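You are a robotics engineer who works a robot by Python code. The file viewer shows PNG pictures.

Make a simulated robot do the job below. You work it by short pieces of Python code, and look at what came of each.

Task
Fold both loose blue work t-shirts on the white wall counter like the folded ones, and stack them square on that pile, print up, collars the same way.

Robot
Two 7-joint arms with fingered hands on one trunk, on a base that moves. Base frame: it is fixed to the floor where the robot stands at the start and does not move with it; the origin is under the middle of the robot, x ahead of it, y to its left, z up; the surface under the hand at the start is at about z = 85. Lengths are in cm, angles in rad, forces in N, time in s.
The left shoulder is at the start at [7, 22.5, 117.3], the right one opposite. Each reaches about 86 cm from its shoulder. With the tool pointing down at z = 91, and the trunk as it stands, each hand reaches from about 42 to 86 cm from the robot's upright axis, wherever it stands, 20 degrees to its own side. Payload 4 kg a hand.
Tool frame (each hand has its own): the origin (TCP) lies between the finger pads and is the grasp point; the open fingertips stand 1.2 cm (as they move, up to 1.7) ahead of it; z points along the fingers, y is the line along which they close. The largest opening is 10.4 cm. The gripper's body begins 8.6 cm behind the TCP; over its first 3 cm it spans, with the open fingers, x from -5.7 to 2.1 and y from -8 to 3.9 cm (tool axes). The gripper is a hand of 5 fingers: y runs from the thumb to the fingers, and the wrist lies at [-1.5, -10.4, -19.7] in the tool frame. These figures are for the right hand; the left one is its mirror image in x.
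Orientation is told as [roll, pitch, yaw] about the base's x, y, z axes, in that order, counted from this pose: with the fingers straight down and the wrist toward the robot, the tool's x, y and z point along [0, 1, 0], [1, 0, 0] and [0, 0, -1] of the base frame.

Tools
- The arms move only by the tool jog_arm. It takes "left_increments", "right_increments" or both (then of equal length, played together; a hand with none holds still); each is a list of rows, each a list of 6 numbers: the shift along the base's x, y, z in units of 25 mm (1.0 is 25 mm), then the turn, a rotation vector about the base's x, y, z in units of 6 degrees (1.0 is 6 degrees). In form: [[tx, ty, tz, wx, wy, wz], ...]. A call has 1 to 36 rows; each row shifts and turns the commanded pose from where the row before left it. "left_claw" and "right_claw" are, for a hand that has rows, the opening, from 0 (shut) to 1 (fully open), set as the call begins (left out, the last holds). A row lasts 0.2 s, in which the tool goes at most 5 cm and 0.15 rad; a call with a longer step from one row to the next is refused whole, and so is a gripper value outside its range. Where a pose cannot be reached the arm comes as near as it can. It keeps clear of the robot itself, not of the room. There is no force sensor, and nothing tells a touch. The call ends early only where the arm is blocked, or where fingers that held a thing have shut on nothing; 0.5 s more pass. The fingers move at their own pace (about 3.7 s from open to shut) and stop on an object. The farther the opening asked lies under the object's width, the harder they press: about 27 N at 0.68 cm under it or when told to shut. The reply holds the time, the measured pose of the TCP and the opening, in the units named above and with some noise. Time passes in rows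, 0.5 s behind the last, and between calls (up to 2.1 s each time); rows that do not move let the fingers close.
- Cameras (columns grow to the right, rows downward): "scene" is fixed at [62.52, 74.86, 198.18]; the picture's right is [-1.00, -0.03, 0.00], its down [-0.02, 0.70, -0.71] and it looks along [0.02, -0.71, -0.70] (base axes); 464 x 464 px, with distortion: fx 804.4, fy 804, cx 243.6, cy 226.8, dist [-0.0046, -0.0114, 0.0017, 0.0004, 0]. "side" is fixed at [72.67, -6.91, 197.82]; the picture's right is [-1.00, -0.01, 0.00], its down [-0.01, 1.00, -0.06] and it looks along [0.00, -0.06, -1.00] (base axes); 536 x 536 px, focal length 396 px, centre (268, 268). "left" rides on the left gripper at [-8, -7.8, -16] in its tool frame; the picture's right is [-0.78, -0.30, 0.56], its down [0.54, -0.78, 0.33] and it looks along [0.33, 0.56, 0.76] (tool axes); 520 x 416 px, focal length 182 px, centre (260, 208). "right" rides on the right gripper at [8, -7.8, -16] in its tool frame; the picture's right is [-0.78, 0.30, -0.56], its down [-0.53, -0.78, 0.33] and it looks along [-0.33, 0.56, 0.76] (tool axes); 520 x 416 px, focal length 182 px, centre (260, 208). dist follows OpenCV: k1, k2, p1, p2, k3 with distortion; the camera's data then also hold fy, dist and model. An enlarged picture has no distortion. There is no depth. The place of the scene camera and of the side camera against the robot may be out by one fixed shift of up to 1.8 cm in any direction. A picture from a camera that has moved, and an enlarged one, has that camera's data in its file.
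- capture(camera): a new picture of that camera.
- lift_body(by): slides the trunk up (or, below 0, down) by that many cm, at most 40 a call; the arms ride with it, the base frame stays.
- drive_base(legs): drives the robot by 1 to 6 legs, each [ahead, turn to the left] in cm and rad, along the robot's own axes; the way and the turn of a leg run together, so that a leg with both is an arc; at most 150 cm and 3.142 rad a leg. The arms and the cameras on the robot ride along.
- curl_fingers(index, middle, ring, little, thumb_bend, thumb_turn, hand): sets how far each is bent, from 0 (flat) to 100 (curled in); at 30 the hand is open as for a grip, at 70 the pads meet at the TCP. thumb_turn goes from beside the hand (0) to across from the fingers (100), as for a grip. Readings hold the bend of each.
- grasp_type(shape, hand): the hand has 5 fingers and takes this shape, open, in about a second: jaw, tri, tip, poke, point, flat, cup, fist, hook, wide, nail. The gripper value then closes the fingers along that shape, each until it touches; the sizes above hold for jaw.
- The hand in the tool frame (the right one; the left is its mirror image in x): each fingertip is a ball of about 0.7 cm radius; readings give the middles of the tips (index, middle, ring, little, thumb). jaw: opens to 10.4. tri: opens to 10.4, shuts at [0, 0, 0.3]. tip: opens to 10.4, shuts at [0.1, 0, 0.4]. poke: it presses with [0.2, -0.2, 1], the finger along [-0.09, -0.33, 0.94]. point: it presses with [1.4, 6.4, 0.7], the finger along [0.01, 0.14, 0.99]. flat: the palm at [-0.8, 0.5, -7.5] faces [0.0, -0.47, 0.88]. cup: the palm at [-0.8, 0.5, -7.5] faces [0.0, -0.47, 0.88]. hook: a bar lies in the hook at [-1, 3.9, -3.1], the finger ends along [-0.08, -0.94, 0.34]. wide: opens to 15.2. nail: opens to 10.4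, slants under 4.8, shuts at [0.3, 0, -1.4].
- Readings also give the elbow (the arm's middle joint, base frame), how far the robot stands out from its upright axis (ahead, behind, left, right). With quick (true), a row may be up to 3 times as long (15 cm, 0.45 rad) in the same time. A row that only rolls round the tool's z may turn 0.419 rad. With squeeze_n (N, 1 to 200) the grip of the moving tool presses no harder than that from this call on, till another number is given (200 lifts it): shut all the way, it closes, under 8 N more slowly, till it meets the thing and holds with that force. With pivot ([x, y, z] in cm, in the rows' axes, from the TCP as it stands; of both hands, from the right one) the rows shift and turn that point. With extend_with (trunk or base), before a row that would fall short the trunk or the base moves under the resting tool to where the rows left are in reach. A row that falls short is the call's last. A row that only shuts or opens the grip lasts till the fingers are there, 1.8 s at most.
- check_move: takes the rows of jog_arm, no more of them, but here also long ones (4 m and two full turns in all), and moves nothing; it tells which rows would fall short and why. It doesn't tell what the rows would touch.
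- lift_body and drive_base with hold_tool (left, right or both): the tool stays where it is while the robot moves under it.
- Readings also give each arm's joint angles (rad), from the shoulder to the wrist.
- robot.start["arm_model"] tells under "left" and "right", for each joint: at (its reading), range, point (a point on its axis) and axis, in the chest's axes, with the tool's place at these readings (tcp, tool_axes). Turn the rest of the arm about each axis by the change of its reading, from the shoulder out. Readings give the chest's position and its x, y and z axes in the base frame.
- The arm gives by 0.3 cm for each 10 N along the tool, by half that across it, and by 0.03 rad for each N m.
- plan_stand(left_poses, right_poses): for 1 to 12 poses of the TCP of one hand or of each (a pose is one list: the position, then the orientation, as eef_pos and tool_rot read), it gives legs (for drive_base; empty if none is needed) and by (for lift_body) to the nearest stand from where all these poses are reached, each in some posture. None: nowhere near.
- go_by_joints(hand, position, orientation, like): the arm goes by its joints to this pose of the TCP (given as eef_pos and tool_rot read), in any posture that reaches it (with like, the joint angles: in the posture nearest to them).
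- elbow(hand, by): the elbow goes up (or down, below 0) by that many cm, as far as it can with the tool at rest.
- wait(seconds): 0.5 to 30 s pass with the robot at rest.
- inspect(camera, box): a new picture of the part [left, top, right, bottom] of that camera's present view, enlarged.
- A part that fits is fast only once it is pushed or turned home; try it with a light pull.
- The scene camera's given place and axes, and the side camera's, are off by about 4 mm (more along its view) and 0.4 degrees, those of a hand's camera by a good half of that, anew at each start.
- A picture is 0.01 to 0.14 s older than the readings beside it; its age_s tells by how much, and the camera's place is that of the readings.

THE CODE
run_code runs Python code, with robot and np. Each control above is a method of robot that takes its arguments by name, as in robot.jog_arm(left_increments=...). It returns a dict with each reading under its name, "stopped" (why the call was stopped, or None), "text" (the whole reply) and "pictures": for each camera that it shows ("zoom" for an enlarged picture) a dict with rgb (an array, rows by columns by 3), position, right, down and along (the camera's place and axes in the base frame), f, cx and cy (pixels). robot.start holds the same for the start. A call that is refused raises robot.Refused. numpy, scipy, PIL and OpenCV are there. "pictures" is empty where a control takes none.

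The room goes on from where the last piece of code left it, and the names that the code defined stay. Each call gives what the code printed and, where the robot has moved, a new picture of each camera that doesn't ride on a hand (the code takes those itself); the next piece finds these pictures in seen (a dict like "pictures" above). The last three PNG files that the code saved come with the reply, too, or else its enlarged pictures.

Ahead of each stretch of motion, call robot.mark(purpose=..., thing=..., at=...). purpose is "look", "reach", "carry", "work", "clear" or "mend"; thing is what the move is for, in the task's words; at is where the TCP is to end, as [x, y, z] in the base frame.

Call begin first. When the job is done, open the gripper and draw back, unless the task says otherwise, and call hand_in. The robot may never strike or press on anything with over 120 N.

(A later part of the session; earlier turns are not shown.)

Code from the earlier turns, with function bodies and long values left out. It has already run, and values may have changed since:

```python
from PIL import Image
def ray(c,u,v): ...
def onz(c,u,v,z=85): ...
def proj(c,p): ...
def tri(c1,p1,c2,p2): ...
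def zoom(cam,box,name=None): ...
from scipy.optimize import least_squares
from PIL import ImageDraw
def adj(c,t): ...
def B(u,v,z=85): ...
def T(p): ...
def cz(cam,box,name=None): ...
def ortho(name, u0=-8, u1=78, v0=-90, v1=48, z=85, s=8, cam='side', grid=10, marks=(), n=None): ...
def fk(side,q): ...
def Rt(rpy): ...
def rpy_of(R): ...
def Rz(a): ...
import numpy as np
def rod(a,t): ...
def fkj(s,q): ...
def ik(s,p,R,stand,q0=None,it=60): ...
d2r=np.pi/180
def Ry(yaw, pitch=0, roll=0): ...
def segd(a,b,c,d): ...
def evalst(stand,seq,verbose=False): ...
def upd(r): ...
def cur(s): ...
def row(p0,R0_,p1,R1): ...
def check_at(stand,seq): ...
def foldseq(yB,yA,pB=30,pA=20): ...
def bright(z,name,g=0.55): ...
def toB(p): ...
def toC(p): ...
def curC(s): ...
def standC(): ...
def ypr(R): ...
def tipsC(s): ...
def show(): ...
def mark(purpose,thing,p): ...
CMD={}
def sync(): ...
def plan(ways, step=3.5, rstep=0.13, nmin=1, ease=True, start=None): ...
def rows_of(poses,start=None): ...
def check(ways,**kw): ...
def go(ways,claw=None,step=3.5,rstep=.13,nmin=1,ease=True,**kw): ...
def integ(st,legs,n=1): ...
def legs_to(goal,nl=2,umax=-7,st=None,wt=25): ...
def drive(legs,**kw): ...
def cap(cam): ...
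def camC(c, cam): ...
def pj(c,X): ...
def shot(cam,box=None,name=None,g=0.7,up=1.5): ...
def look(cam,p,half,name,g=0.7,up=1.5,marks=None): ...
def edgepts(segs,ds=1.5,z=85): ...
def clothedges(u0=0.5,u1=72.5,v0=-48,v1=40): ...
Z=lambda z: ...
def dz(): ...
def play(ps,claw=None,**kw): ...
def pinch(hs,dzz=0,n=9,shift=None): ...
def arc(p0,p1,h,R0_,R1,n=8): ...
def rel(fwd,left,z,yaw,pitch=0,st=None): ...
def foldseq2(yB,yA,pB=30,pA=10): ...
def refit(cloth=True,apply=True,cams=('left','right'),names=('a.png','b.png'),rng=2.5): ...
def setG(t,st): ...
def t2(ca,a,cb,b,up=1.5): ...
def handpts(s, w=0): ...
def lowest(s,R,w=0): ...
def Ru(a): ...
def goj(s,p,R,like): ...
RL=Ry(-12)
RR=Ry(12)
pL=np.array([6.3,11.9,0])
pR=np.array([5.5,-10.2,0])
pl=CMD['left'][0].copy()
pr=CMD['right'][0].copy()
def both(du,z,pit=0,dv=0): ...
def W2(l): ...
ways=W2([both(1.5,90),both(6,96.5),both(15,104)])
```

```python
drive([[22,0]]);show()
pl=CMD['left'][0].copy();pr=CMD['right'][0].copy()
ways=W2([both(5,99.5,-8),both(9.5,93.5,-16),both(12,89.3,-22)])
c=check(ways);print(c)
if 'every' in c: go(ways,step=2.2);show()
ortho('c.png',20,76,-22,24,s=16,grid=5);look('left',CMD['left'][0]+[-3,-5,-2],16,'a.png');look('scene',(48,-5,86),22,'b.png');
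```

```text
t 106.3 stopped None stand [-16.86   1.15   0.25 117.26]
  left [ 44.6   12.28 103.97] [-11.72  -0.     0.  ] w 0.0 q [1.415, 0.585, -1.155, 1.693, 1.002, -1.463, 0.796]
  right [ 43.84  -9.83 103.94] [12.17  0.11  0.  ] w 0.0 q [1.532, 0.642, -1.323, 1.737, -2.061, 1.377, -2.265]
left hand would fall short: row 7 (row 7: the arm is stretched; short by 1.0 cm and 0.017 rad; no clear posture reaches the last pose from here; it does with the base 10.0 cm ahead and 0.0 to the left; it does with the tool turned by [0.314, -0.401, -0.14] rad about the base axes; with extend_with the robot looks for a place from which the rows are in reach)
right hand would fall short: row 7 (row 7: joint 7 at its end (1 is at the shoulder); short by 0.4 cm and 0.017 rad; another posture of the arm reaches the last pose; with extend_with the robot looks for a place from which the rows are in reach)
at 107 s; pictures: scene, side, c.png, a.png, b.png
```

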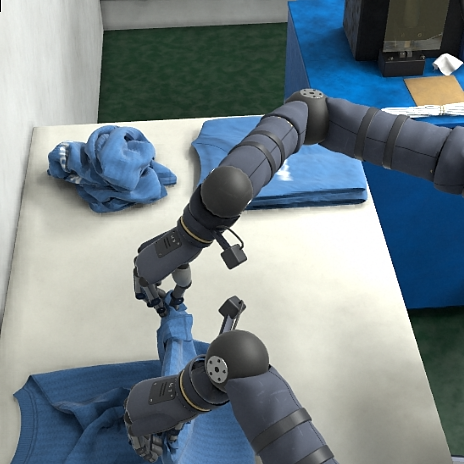

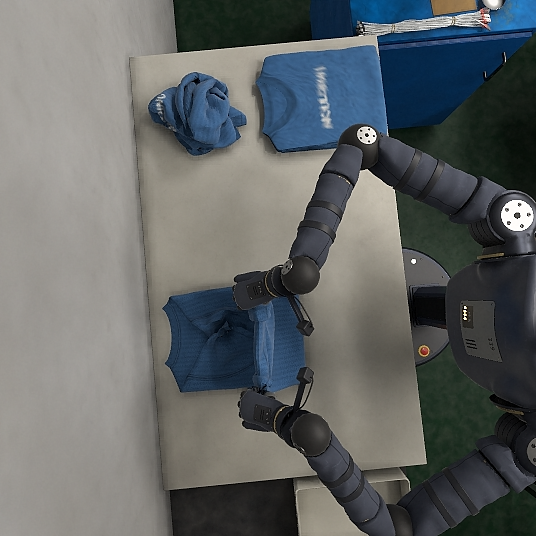

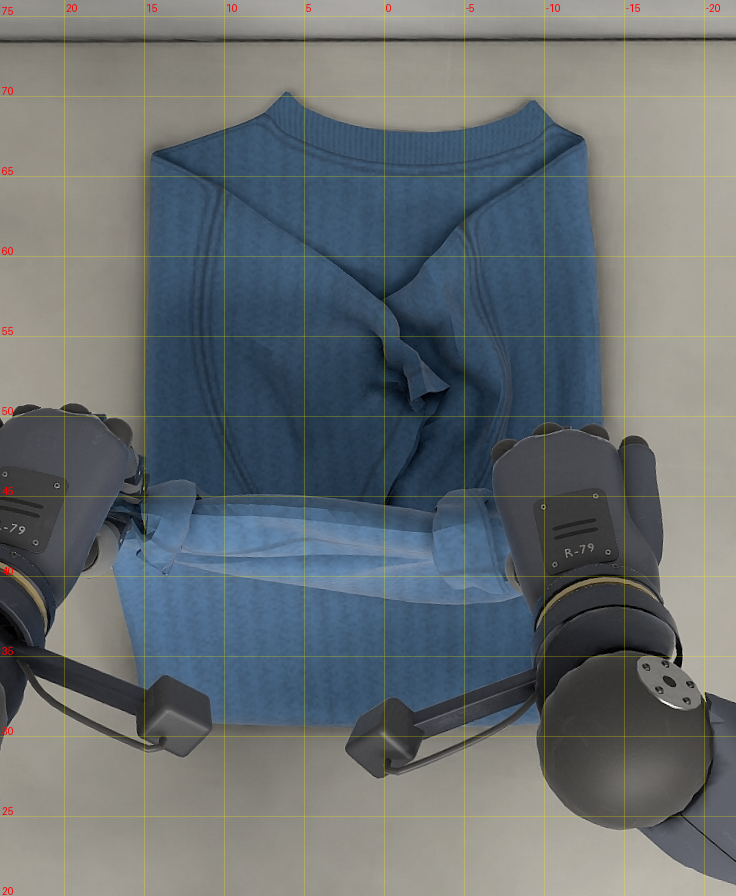

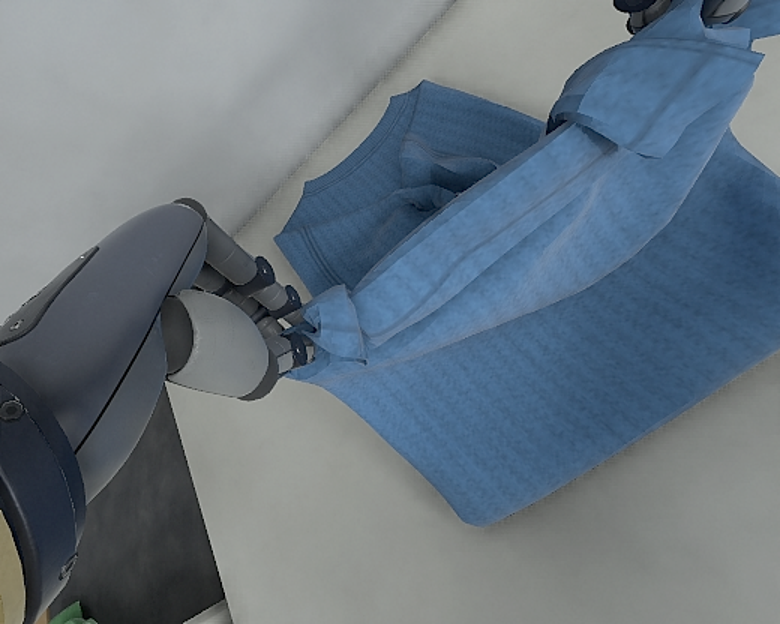

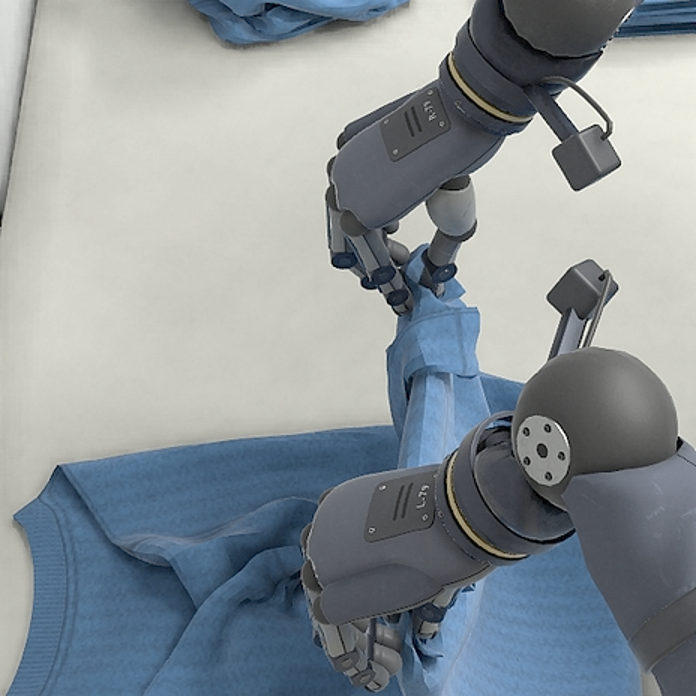

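```python
drive([[6,0]]);show()
pl=CMD['left'][0].copy();pr=CMD['right'][0].copy()
for pit in(-22,-16,-10,-4):
    ways=W2([both(3.5,99,pit*.4,-.1),both(6.5,93.5,pit*.8,-.2),both(8,89.0,pit,-.2)])
    c=check(ways);print(pit,c[:120])
    if 'every' in c: go(ways,step=2.2);show();break
ortho('c.png',20,76,-22,24,s=16,grid=5);look('left',CMD['left'][0]+[-3,-5,-2],16,'a.png');look('scene',(48,-5,86),22,'b.png');
```

```text
t 108.8 stopped None stand [-10.83   1.18   0.25 117.26]
  left [ 50.79  12.24 103.91] [-11.84  -0.11  -0.11] w 0.0 q [1.414, 0.583, -1.155, 1.691, 1.002, -1.463, 0.796]
  right [ 50.02  -9.86 103.86] [12.05 -0.11  0.  ] w 0.0 q [1.532, 0.641, -1.323, 1.733, -2.059, 1.377, -2.267]
-22 every row is in reach
t 111.3 stopped None stand [-10.86   1.19   0.25 117.27]
  left [58.62 11.99 89.13] [-12.12 -21.77  -0.11] w 0.0 q [1.351, 0.164, -1.215, 0.721, 1.114, -1.358, 0.3]
  right [ 57.79 -10.05  89.08] [ 11.77 -21.77  -0.11] w 0.0 q [1.407, 0.243, -1.408, 0.827, -1.871, 1.306, -2.756]
at 111 s; pictures: scene, side, c.png, a.png, b.png
```

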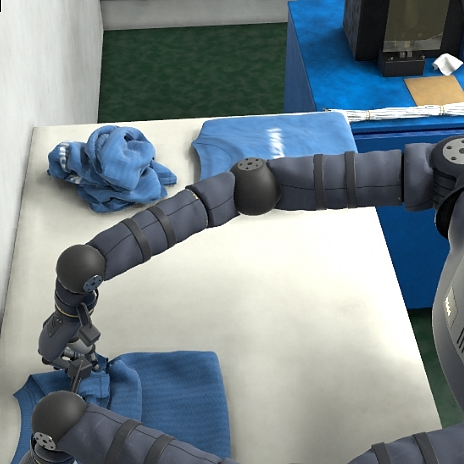

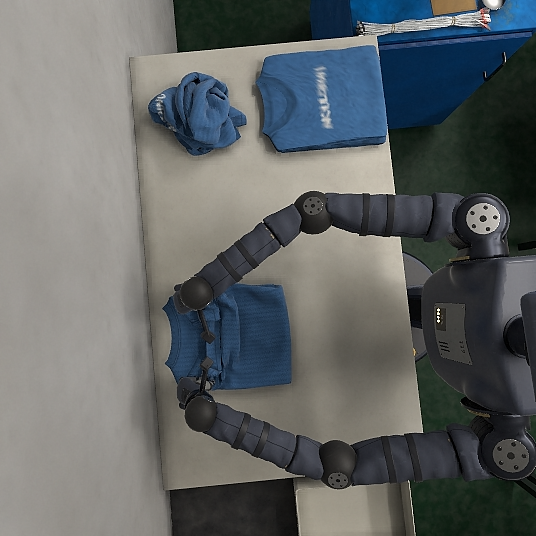

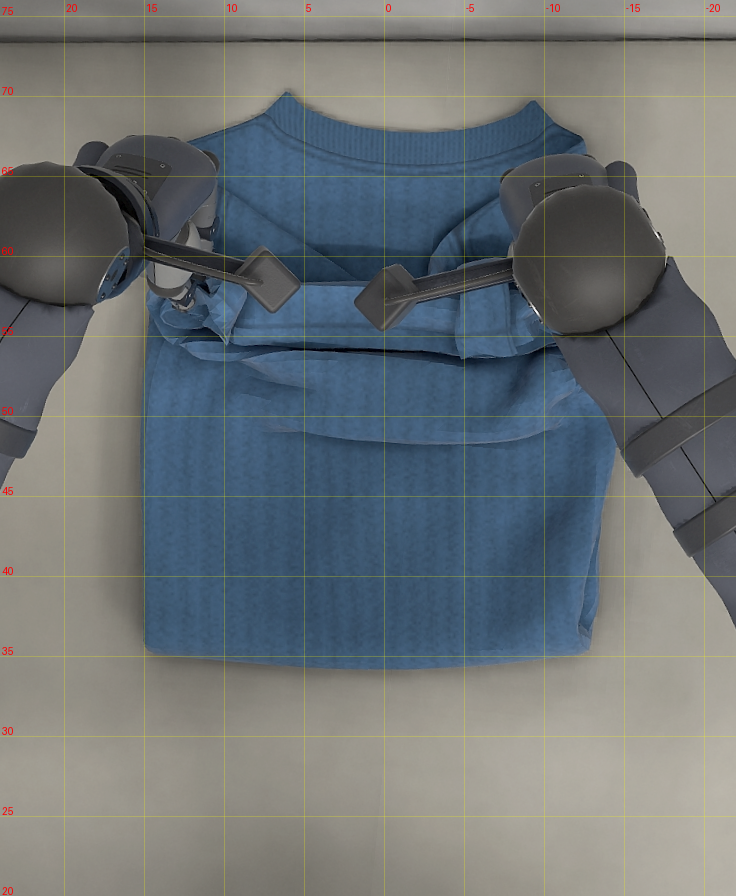

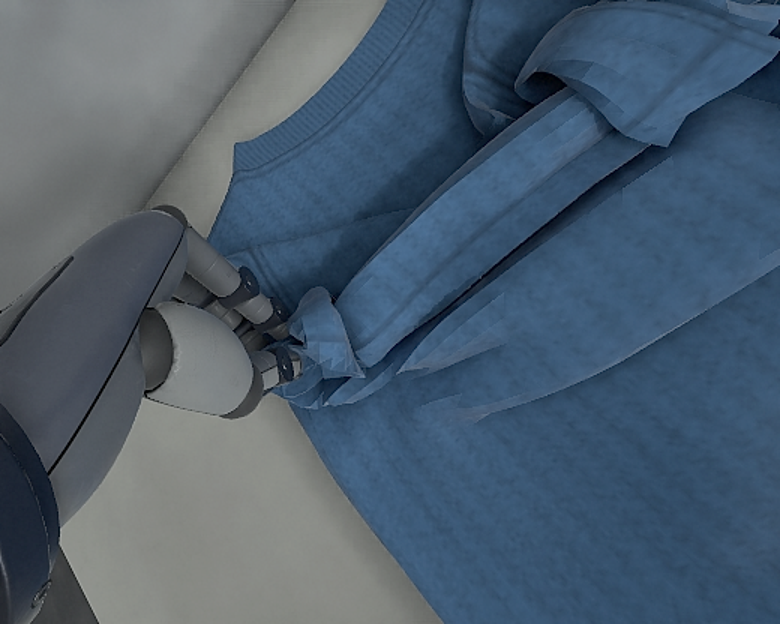

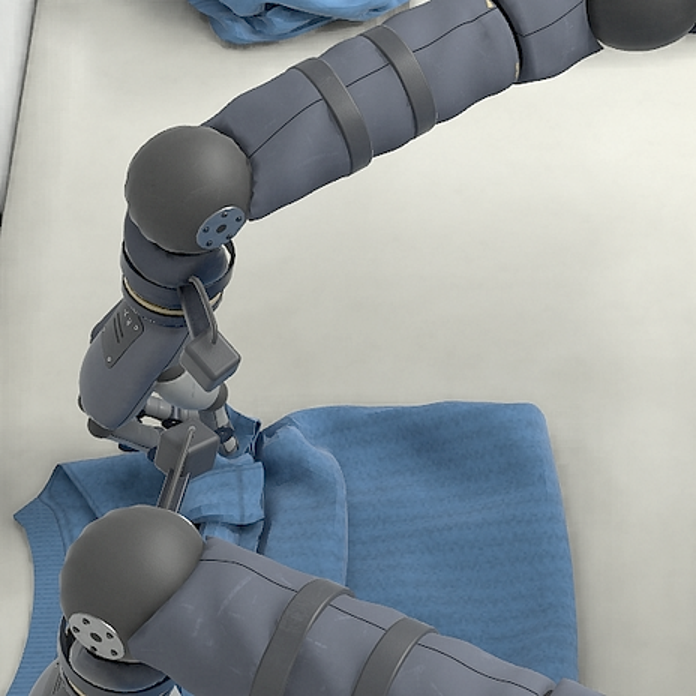

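```python
pl=CMD['left'][0].copy();pr=CMD['right'][0].copy()
w1=W2([both(1.5,89.2,-20),both(3,88.4,-17)])
print(check(w1));go(w1,step=1.5)
ortho('c.png',20,76,-22,24,s=16,grid=5);look('left',CMD['left'][0]+[-3,-5,-2],14,'a.png');look('right',CMD['right'][0]+[-3,5,-2],14,'b.png');show()
```

```text
every row is in reach
t 112.6 stopped None stand [-10.86   1.19   0.25 117.27]
  left [61.59 12.03 88.53] [-12.01 -16.79   0.17] w 0.0 q [1.356, 0.113, -1.203, 0.59, 1.086, -1.236, 0.234]
  right [60.82 -9.99 88.56] [ 11.88 -16.67  -0.17] w 0.0 q [1.401, 0.197, -1.405, 0.716, -1.894, 1.196, -2.813]
at 114 s; pictures: scene, side, c.png, a.png, b.png
```

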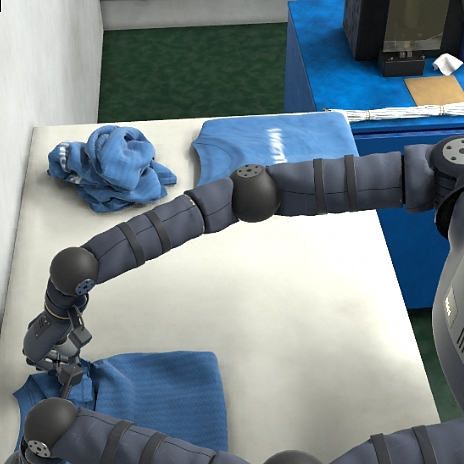

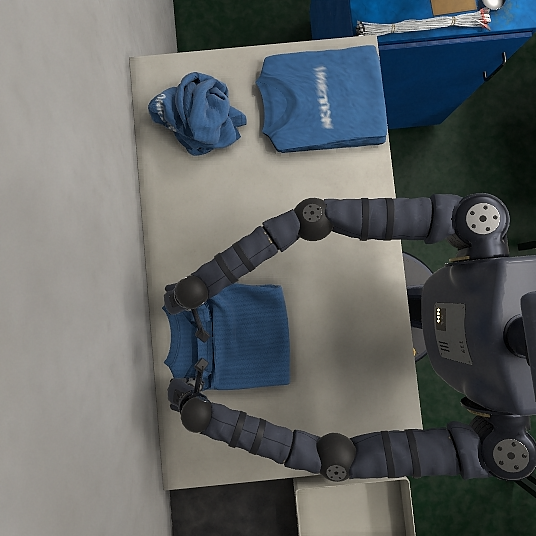

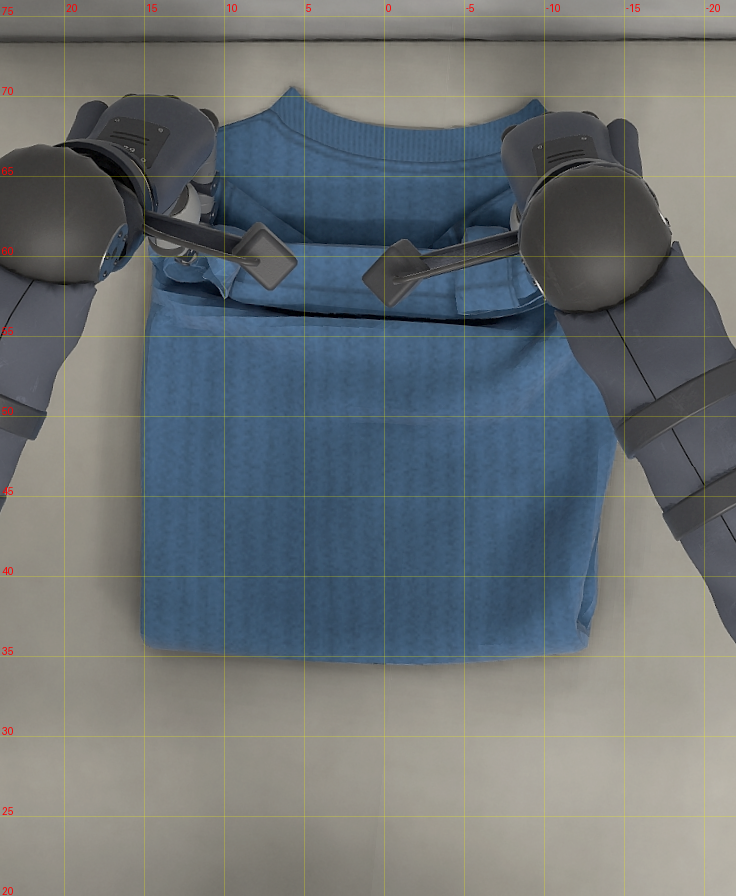

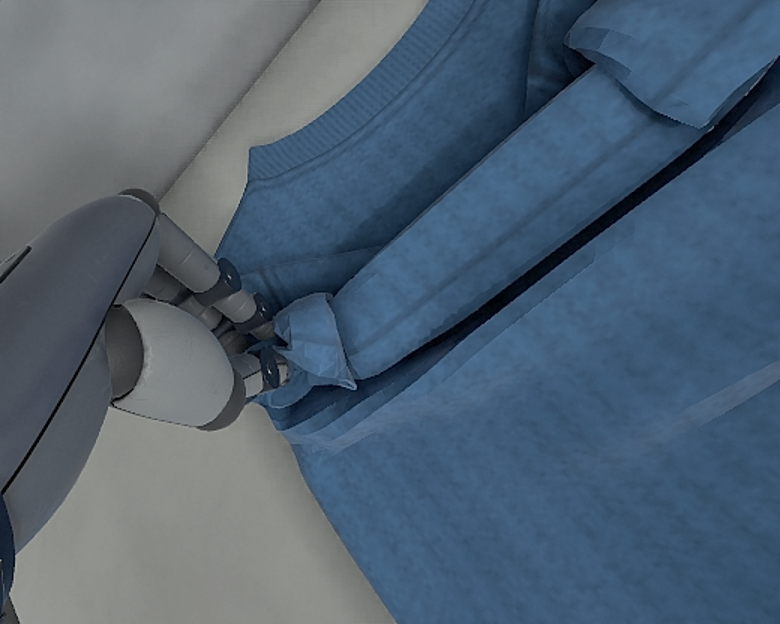

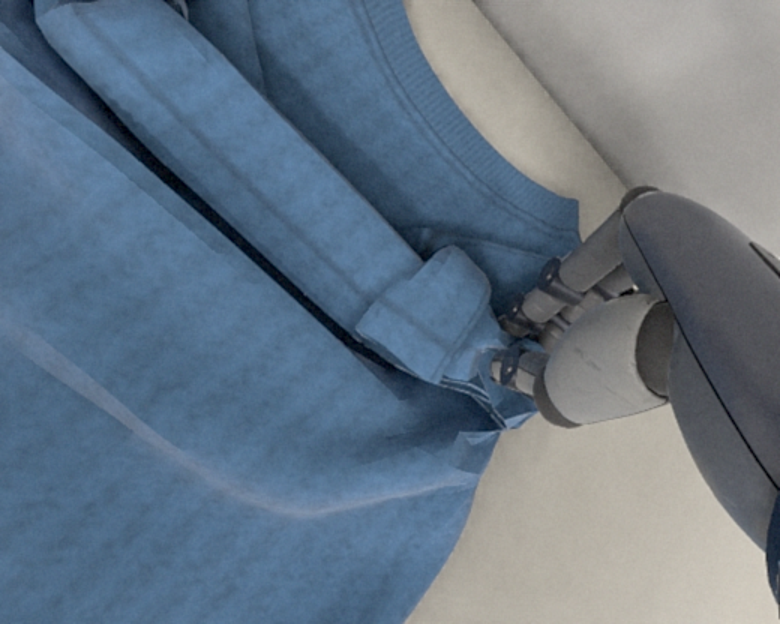

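```python
pl=CMD['left'][0].copy();pr=CMD['right'][0].copy()
w1=W2([both(1.2,88.5,-12),both(2.5,88.4,-6),both(5,88.2,6)])
print(check(w1))
mark('work','hem of the first t-shirt (smooth)',pr+[5,0,0])
go(w1,claw={'left':2.4,'right':2.4},step=.7,ease=False)
ortho('c.png',20,76,-22,24,s=16,grid=5);look('left',CMD['left'][0]+[-3,-5,-2],14,'a.png');look('right',CMD['right'][0]+[-3,5,-2],14,'b.png');show();dz()
```

```text
every row is in reach
t 118.3 stopped None stand [-10.86   1.19   0.25 117.26]
  left [66.61 12.02 88.31] [-12.12   6.19  -0.11] w 2.68 q [1.265, 0.271, -1.255, 0.869, 0.894, -0.85, 0.457]
  right [ 65.91 -10.01  88.3 ] [12.    6.19 -0.29] w 2.32 q [1.333, 0.335, -1.442, 0.949, -2.171, 0.808, -2.564]
   left meas-cmd [-0.18 -0.03  0.11] z 88.31 w 2.68 tips z [ 0.29  0.4   0.03 -1.12  0.38]
   right meas-cmd [-0.1   0.04  0.1 ] z 88.3 w 2.32 tips z [ 0.42  0.43 -0.04 -1.36  0.3 ]
at 119 s; pictures: scene, side, c.png, a.png, b.png
```

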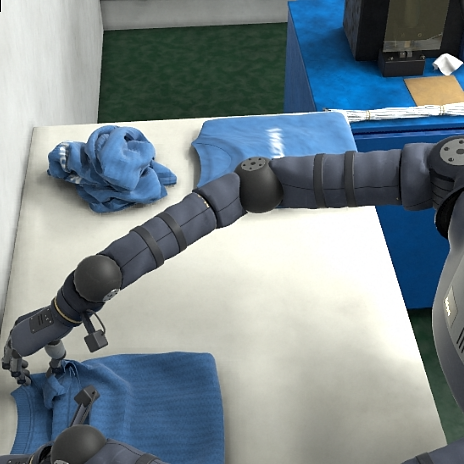

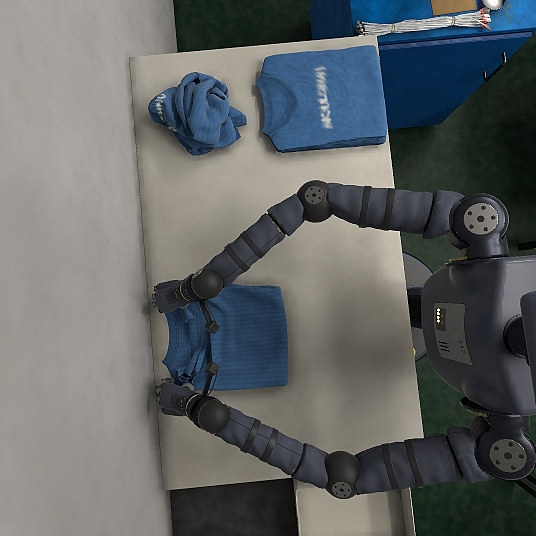

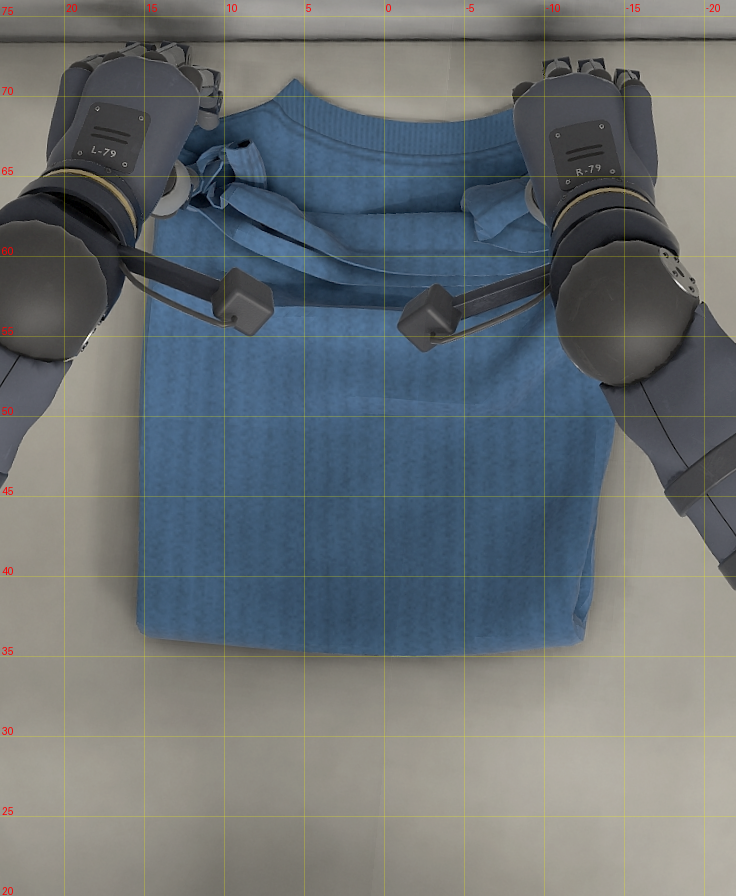

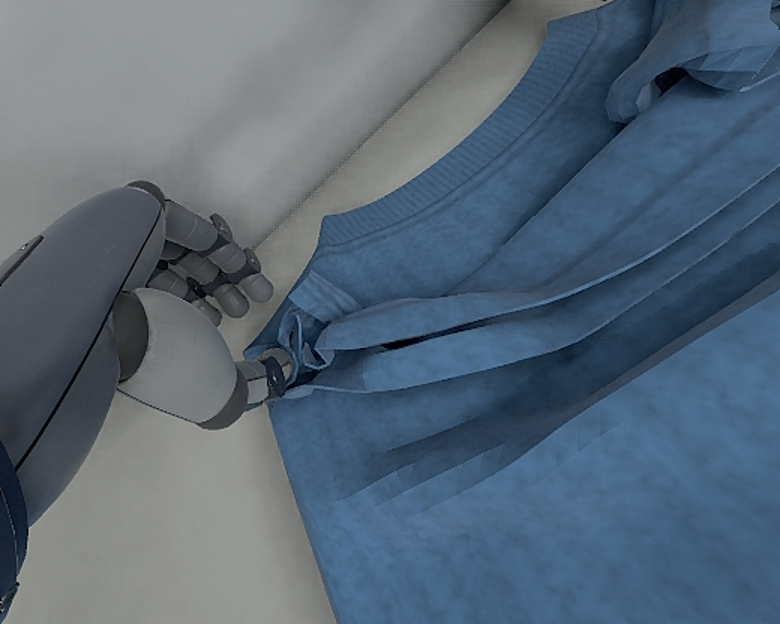

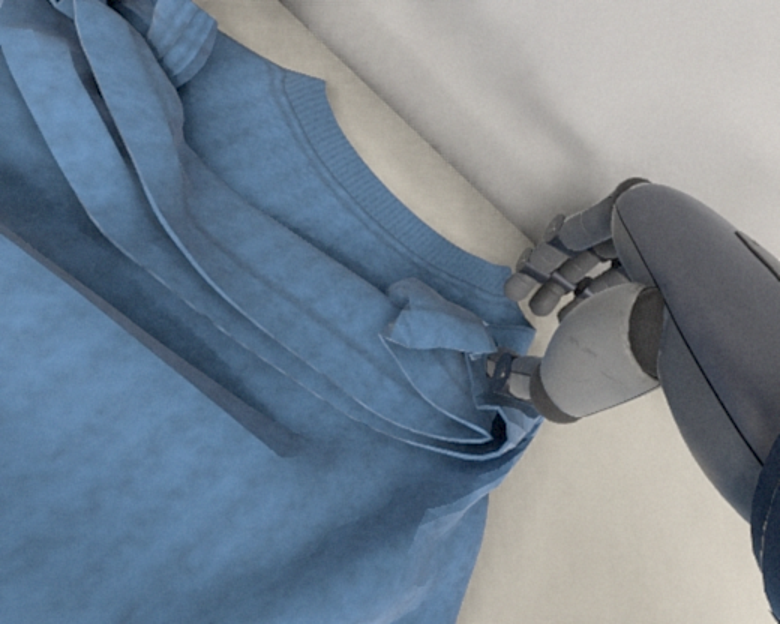

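```python
pl=CMD['left'][0].copy();pr=CMD['right'][0].copy()
w1={'left':[(pl+[0,0,3],Ry(-12,8)),(pl+[-4,2,7],Ry(-15,10)),(pl+[-12,5,9],Ry(-20,10))],'right':[(pr+[0,0,3],Ry(12,8)),(pr+[-4,-2,7],Ry(10,10)),(pr+[-16,-8,9],Ry(5,5))]}
print(check(w1))
mark('clear','hem of the first t-shirt',w1['right'][-1][0])
go(w1,step=3)
c0=look('side',(60,0,87),18,'c.png');cl=look('left',(60,0,87),20,'a.png');cr=look('right',(60,0,87),20,'b.png');show()
```

```text
every row is in reach
t 121.0 stopped None stand [-10.86   1.19   0.25 117.26]
  left [54.64 17.07 97.28] [-19.8    9.91  -0.17] w 2.68 q [1.251, 0.752, -1.194, 1.669, 0.932, -1.031, 0.586]
  right [ 49.81 -18.07  97.3 ] [4.78 5.1  0.  ] w 2.32 q [1.415, 0.876, -1.41, 1.871, -2.255, 1.199, -2.142]
at 121 s; pictures: scene, side, c.png, a.png, b.png
```

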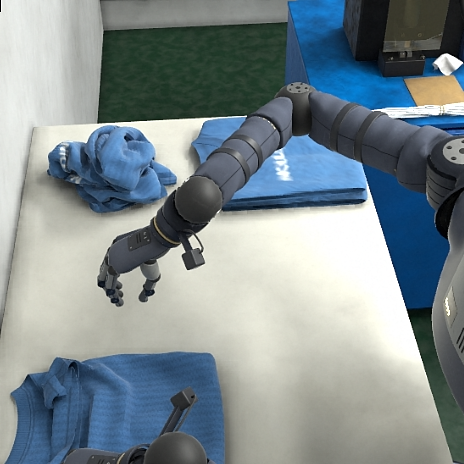

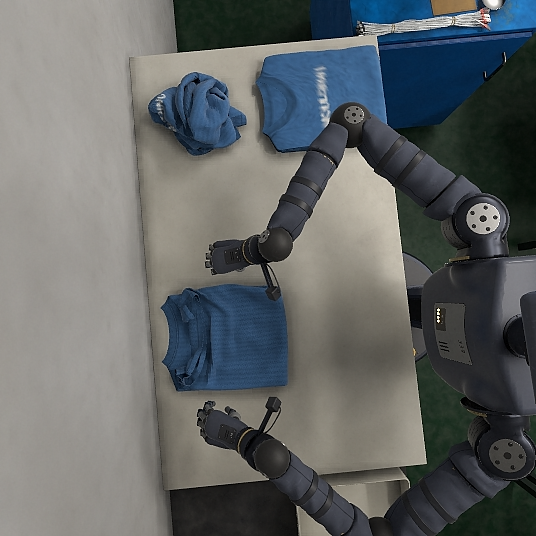

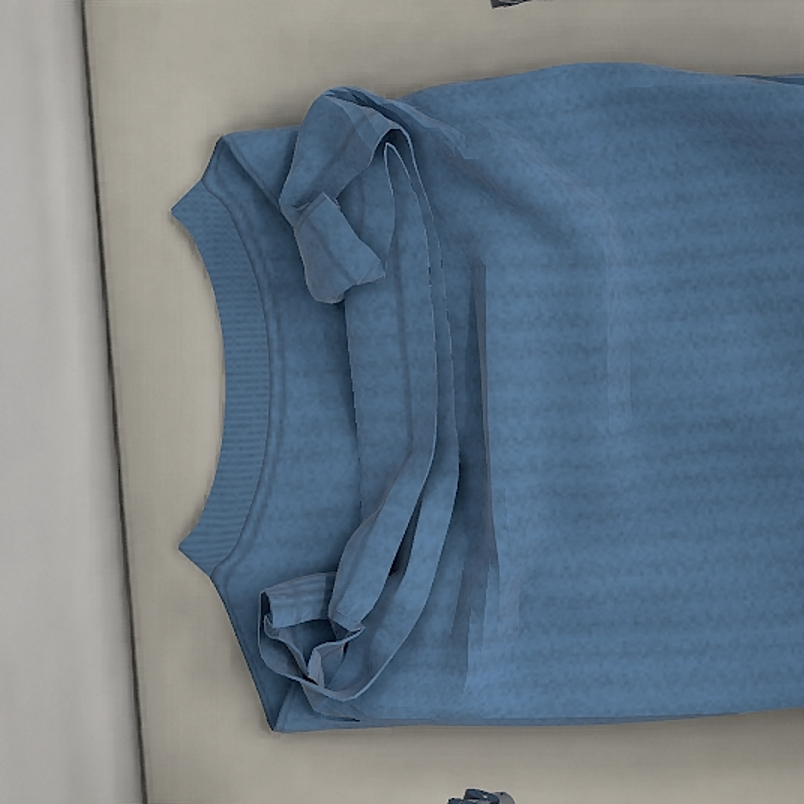

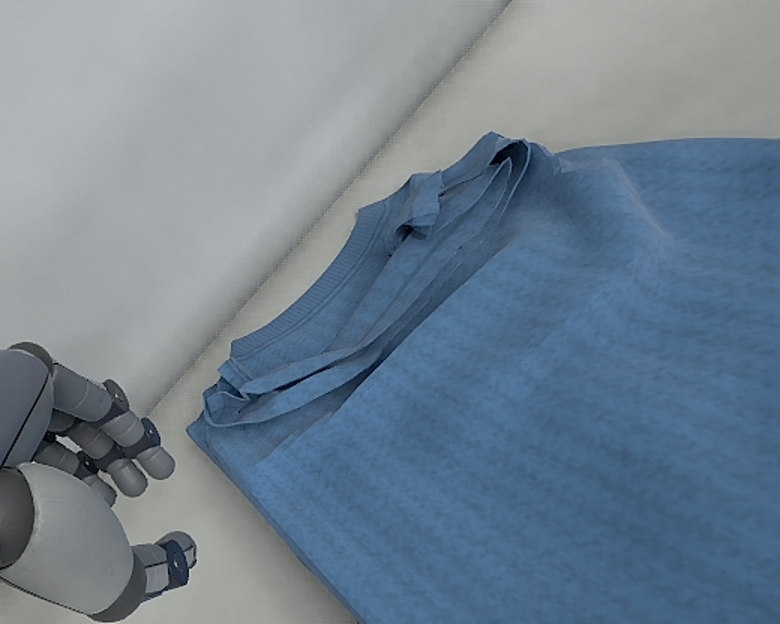

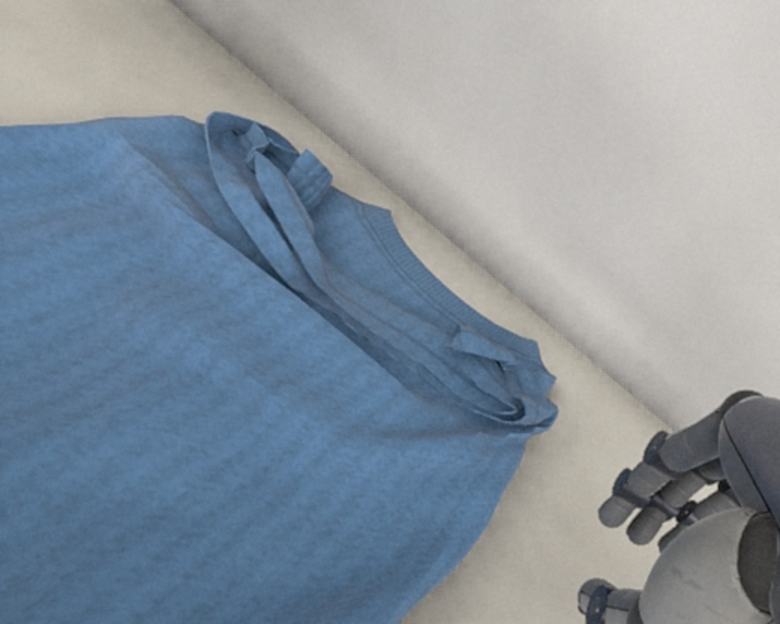

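```python
cs=look('scene',(60,0,87),18,'a.png')
print('right inner tip',t2(c0,(388,143),cl,(510,158)),t2(c0,(388,143),cr,(520,402)))
print('left inner',t2(c0,(333,622),cl,(243,392)),t2(c0,(333,622),cr,(258,152)))
print('right flap corner',t2(c0,(384,276),cl,(436,224)),t2(c0,(384,276),cr,(452,347)))
# epipolar scan: draw height ladder of side-picture points into the hand pictures
def ladder(ca,pts,cb,name,zs=(86,87,88,89,90),up=1.5,g=.7):
    im=Image.fromarray((255*(cb['rgb']/255.)**g).astype(np.uint8));k=2;im=im.resize((im.width*k,im.height*k),Image.BICUBIC);d=ImageDraw.Draw(im)
    for i,p in enumerate(pts):
        for z in zs:
            X=onz(ca,p[0]/up,p[1]/up,z);q=pj(cb,X)[0][0]*k;d.ellipse([q[0]-2,q[1]-2,q[0]+2,q[1]+2],fill=(255,255,0) if z%2==0 else (255,0,0))
        d.text((q[0]+3,q[1]-10),str(i),fill=(255,255,255));print(i,onz(ca,p[0]/up,p[1]/up,zs[len(zs)//2]))
    im.save(name)
pts=[(443,280),(456,420),(435,580),(355,697),(484,400),(352,400),(610,300)]
ladder(c0,pts,cr,'b.png');ladder(c0,pts,cl,'c.png')
```

```text
right inner tip (array([ 60. , -11.5,  88.2]), np.float64(1.06)) (array([ 59.1, -11.3,  90.6]), np.float64(0.75))
left inner (array([63.9,  9.4, 87.8]), np.float64(0.77)) (array([63.1,  9. , 89.4]), np.float64(0.75))
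right flap corner (array([60.4, -5.7, 88.8]), np.float64(0.82)) (array([59.8, -5.8, 90. ]), np.float64(0.27))
0 [57.62 -5.45 88.  ]
1 [57.57  0.73 88.  ]
2 [59.08  7.59 88.  ]
3 [63.  12.3 88. ]
4 [56.26 -0.03 88.  ]
5 [62.07 -0.58 88.  ]
6 [50.33 -3.88 88.  ]
0 [57.62 -5.45 88.  ]
1 [57.57  0.73 88.  ]
2 [59.08  7.59 88.  ]
3 [63.  12.3 88. ]
4 [56.26 -0.03 88.  ]
5 [62.07 -0.58 88.  ]
6 [50.33 -3.88 88.  ]
at 121 s; pictures: a.png, b.png, c.png
```

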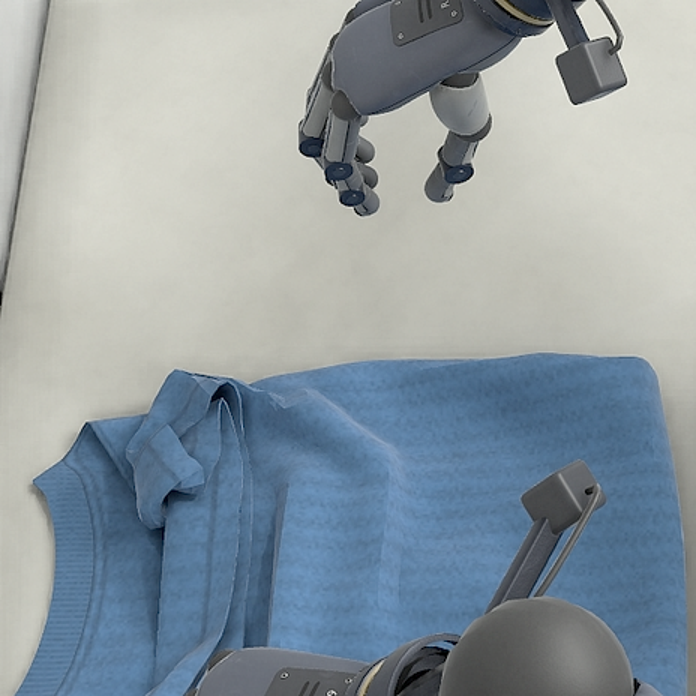

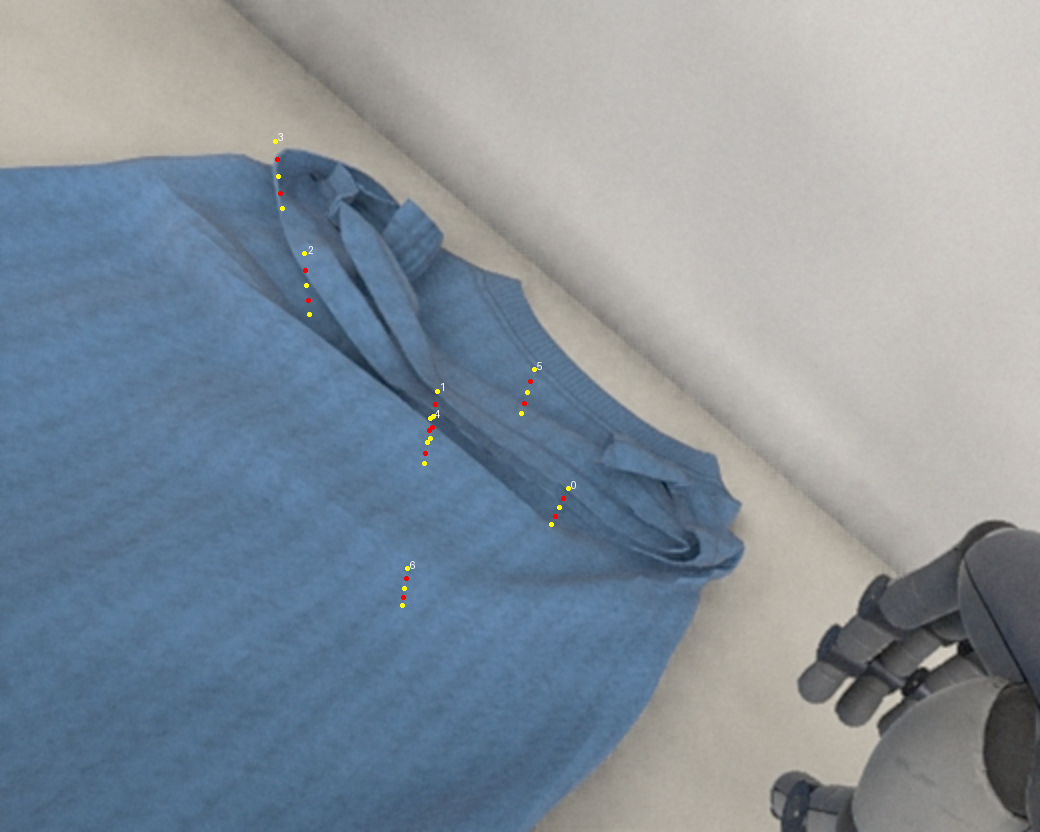

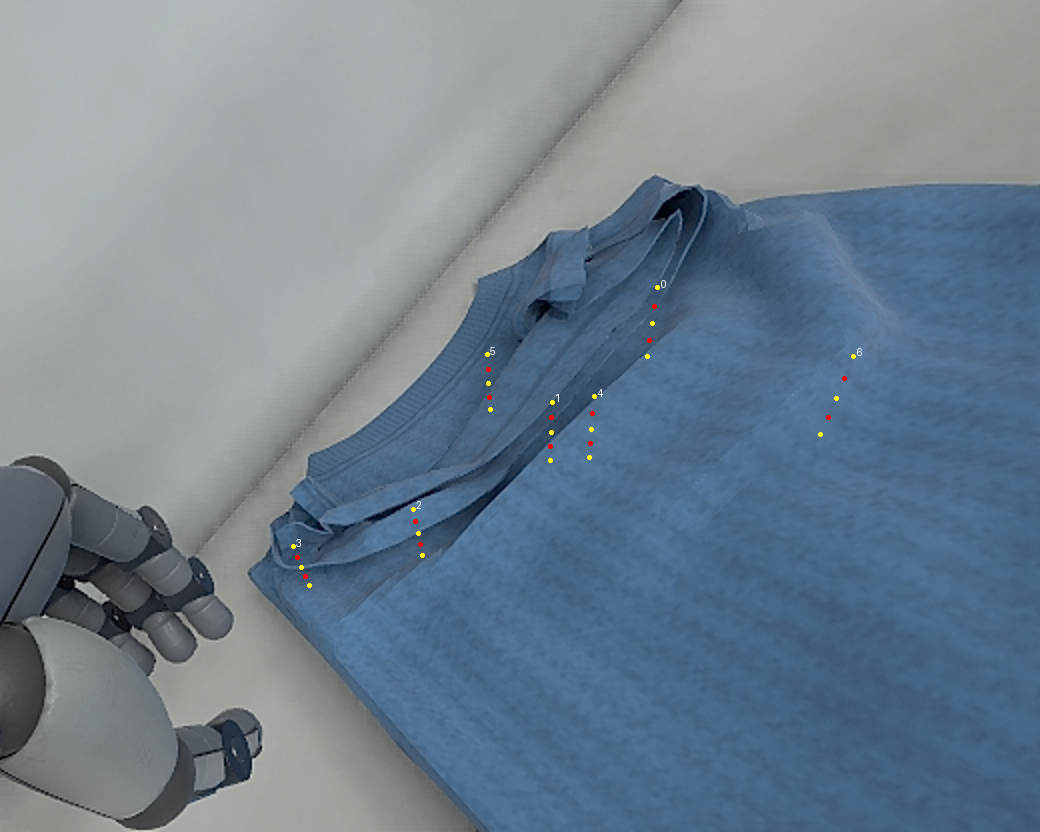

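```python
def refit2(pairs,st=None):
    # pairs: (hand camera, pixel, fixed-camera ray/true point)
    st=np.array(standC()[:2])
    def rs(t):
        R=Rz(t[2])[:2,:2];return np.concatenate([((np.array(a[:2])-st)@R.T+st+t[:2]-np.array(b[:2]))/.2 for a,b in pairs]+[t[:2]/2,t[2:]/.015])
    s=least_squares(rs,np.zeros(3));print('refit2',s.x[:2],s.x[2]/d2r,s.fun[:-3]*.2);setG(s.x,st)
f=1/1.5
nR=onz(c0,171*f,211*f,85.4);nL=onz(c0,179*f,547*f,85.4);sL=onz(c0,275*f,730*f,85.5)
pairs=[(onz(cl,232*f,341*f,85.4),nL),(onz(cl,358*f,209*f,85.4),nR),(onz(cr,391*f,210*f,85.4),nL),(onz(cr,537*f,341*f,85.4),nR),(onz(cl,187*f,430*f,85.5),sL)]
for a,b in pairs:print(a,b)
refit2(pairs);show()
RL=Ry(-20,25);RR=Ry(20,25)
ways={'left':[((55.5,9.5,93),RL),((57.5,9,89.3),RL),((60,9,88.4),RL),((64,9.5,88.1),RL),((69,10,87.9),RL)],
      'right':[((54,-9,93),RR),((56,-8.2,89.5),RR),((58.5,-8.2,88.6),RR),((63,-8.6,88.2),RR),((68.5,-9,87.9),RR)]}
print(check(ways))
```

```text
[71.34  6.33 85.4 ] [70.9   5.48 85.4 ]
[70.66 -8.47 85.4 ] [70.08 -9.59 85.4 ]
[71.25  5.83 85.4 ] [70.9   5.48 85.4 ]
[70.49 -8.94 85.4 ] [70.08 -9.59 85.4 ]
[68.01 14.61 85.5 ] [67.22 13.95 85.5 ]
refit2 [-0.51 -1.01] 0.19787419165360248 [-0.09  0.13  0.1   0.4  -0.18 -0.37 -0.07 -0.07  0.23 -0.08]
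t 121.0 stopped None stand [-11.36   0.18   0.45 117.26]
  left [54.07 16.29 97.28] [-19.6    9.91  -0.17] w 2.68 q [1.251, 0.752, -1.194, 1.669, 0.932, -1.031, 0.586]
  right [ 49.36 -18.87  97.3 ] [4.98 5.1  0.  ] w 2.32 q [1.415, 0.876, -1.41, 1.871, -2.255, 1.199, -2.142]
every row is in reach
at 121 s; pictures: scene, side
```

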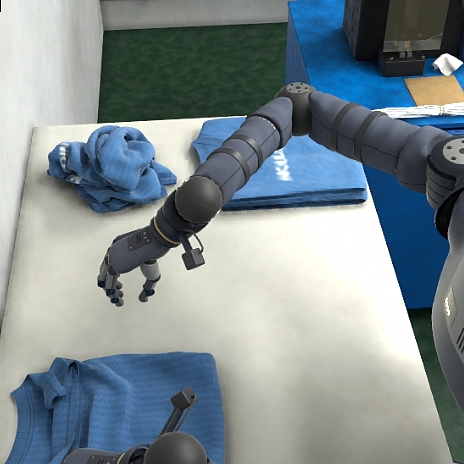

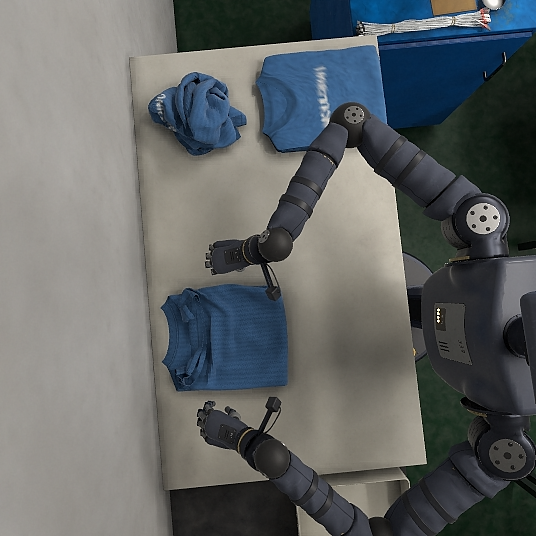

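```python
mark('mend','hem of the first t-shirt (smooth)',(68.5,-9,87.9))
ps1=plan({s:ways[s][:1] for s in ways},step=2,nmin=4)
ps2=plan({s:ways[s][1:] for s in ways},step=1.4,start={s:ps1[s][-1] for s in ps1})
play({s:ps1[s]+ps2[s] for s in ps1},claw={'left':0,'right':0});dz()
c0=look('side',(60,0,87),18,'c.png');cl=look('left',(62,4,87),14,'a.png');cr=look('right',(62,-4,87),14,'b.png');show()
```

```text
left meas-cmd [-0.13  0.07  0.15] z 88.05 w 0.0 tips z [ 0.3   0.31 -0.06 -1.18 -0.29]
   right meas-cmd [-0.19  0.03  0.08] z 87.98 w 0.0 tips z [ 0.36  0.35  0.12 -1.19 -0.02]
t 125.6 stopped None stand [-11.36   0.18   0.45 117.26]
  left [68.87 10.07 88.05] [-20.35  24.92   0.11] w 0.0 q [1.213, 0.339, -1.361, 0.913, 0.784, -0.398, 0.529]
  right [68.31 -8.97 87.98] [20.16 24.98 -0.11] w 0.0 q [1.307, 0.379, -1.595, 0.976, -2.456, 0.356, -2.297]
at 127 s; pictures: scene, side, c.png, a.png, b.png
```

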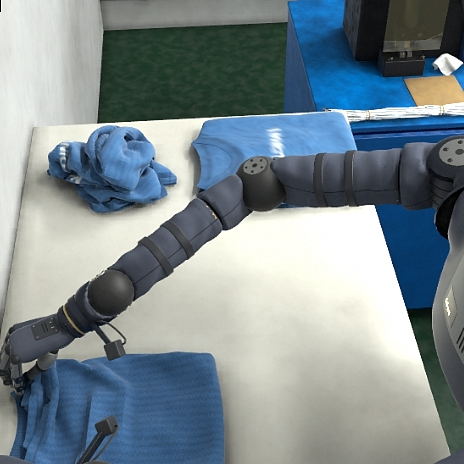

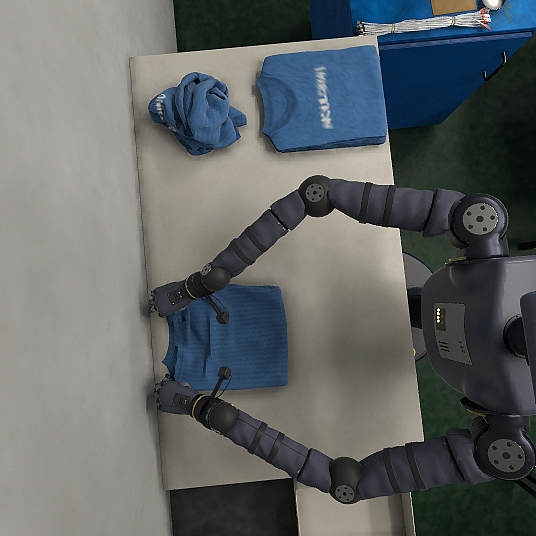

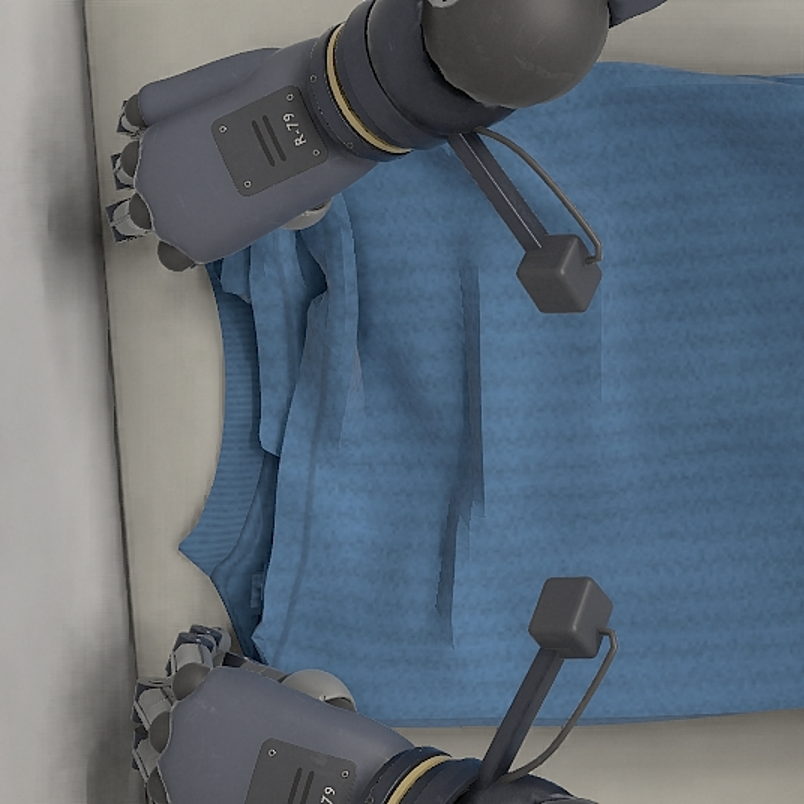

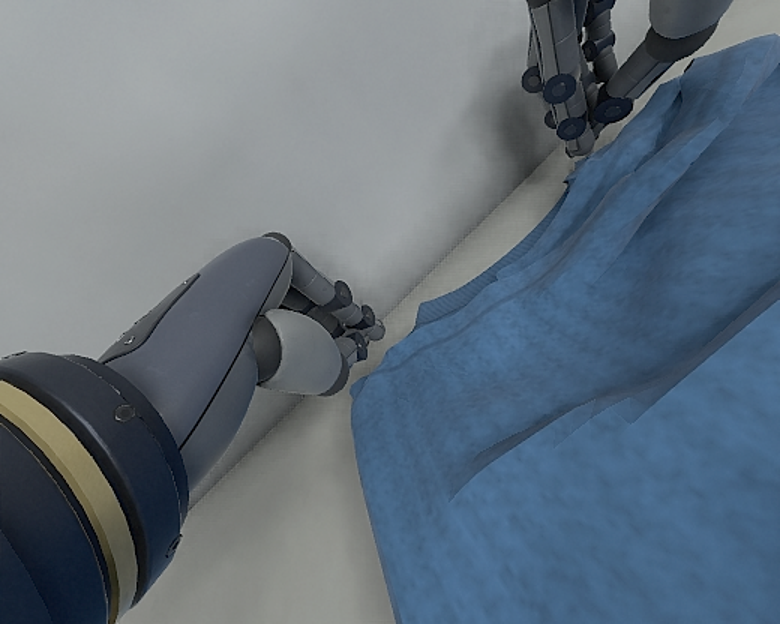

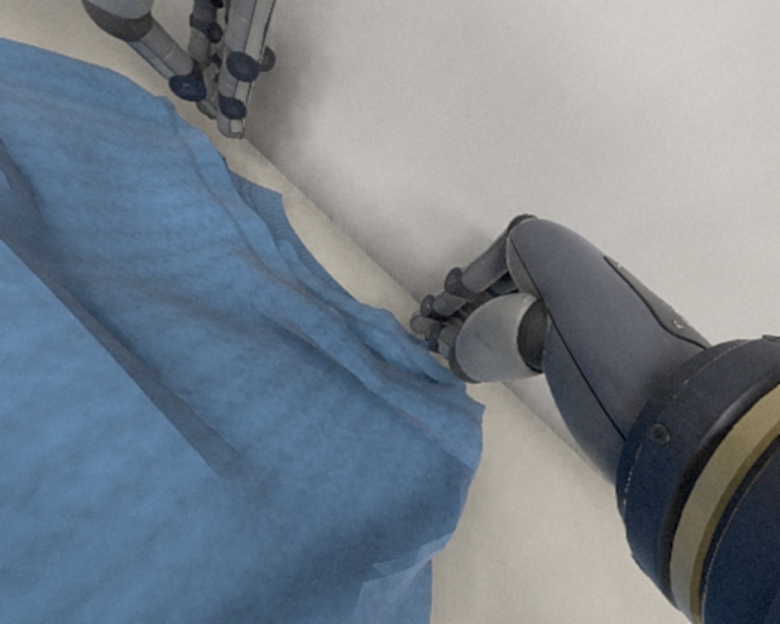

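```python
pl=CMD['left'][0].copy();pr=CMD['right'][0].copy()
w1={'left':[(pl+[-.5,0,4],Ry(-20,22)),((60,12,98),Ry(-20,10)),rel(62,24,100,-25)],'right':[(pr+[-.5,0,4],Ry(18,22)),((58,-14,98),Ry(8,10)),rel(52,-14,100,-10)]}
print(check(w1))
mark('reach','side edge of the folded first t-shirt',(40,-10,88))
go(w1,claw={'left':5,'right':5});show()
ortho('a.png',25,76,-24,24,z=86.5,s=16,grid=5);ortho('b.png',-4,46,-88,-42,z=87.6,s=16,grid=5);look('scene',(52,-6,87),22,'c.png');
```

```text
every row is in reach
t 129.2 stopped None stand [-11.36   0.18   0.45 117.31]
  left [ 50.28  24.73 100.08] [-24.65   0.17   0.29] w 5.08 q [1.449, 0.944, -1.325, 1.656, 1.33, -1.098, 0.291]
  right [ 40.6  -13.4  100.09] [-9.35  0.29  0.  ] w 5.0 q [1.639, 0.749, -1.566, 2.11, -2.152, 1.562, -1.613]
at 129 s; pictures: scene, side, a.png, b.png, c.png
```

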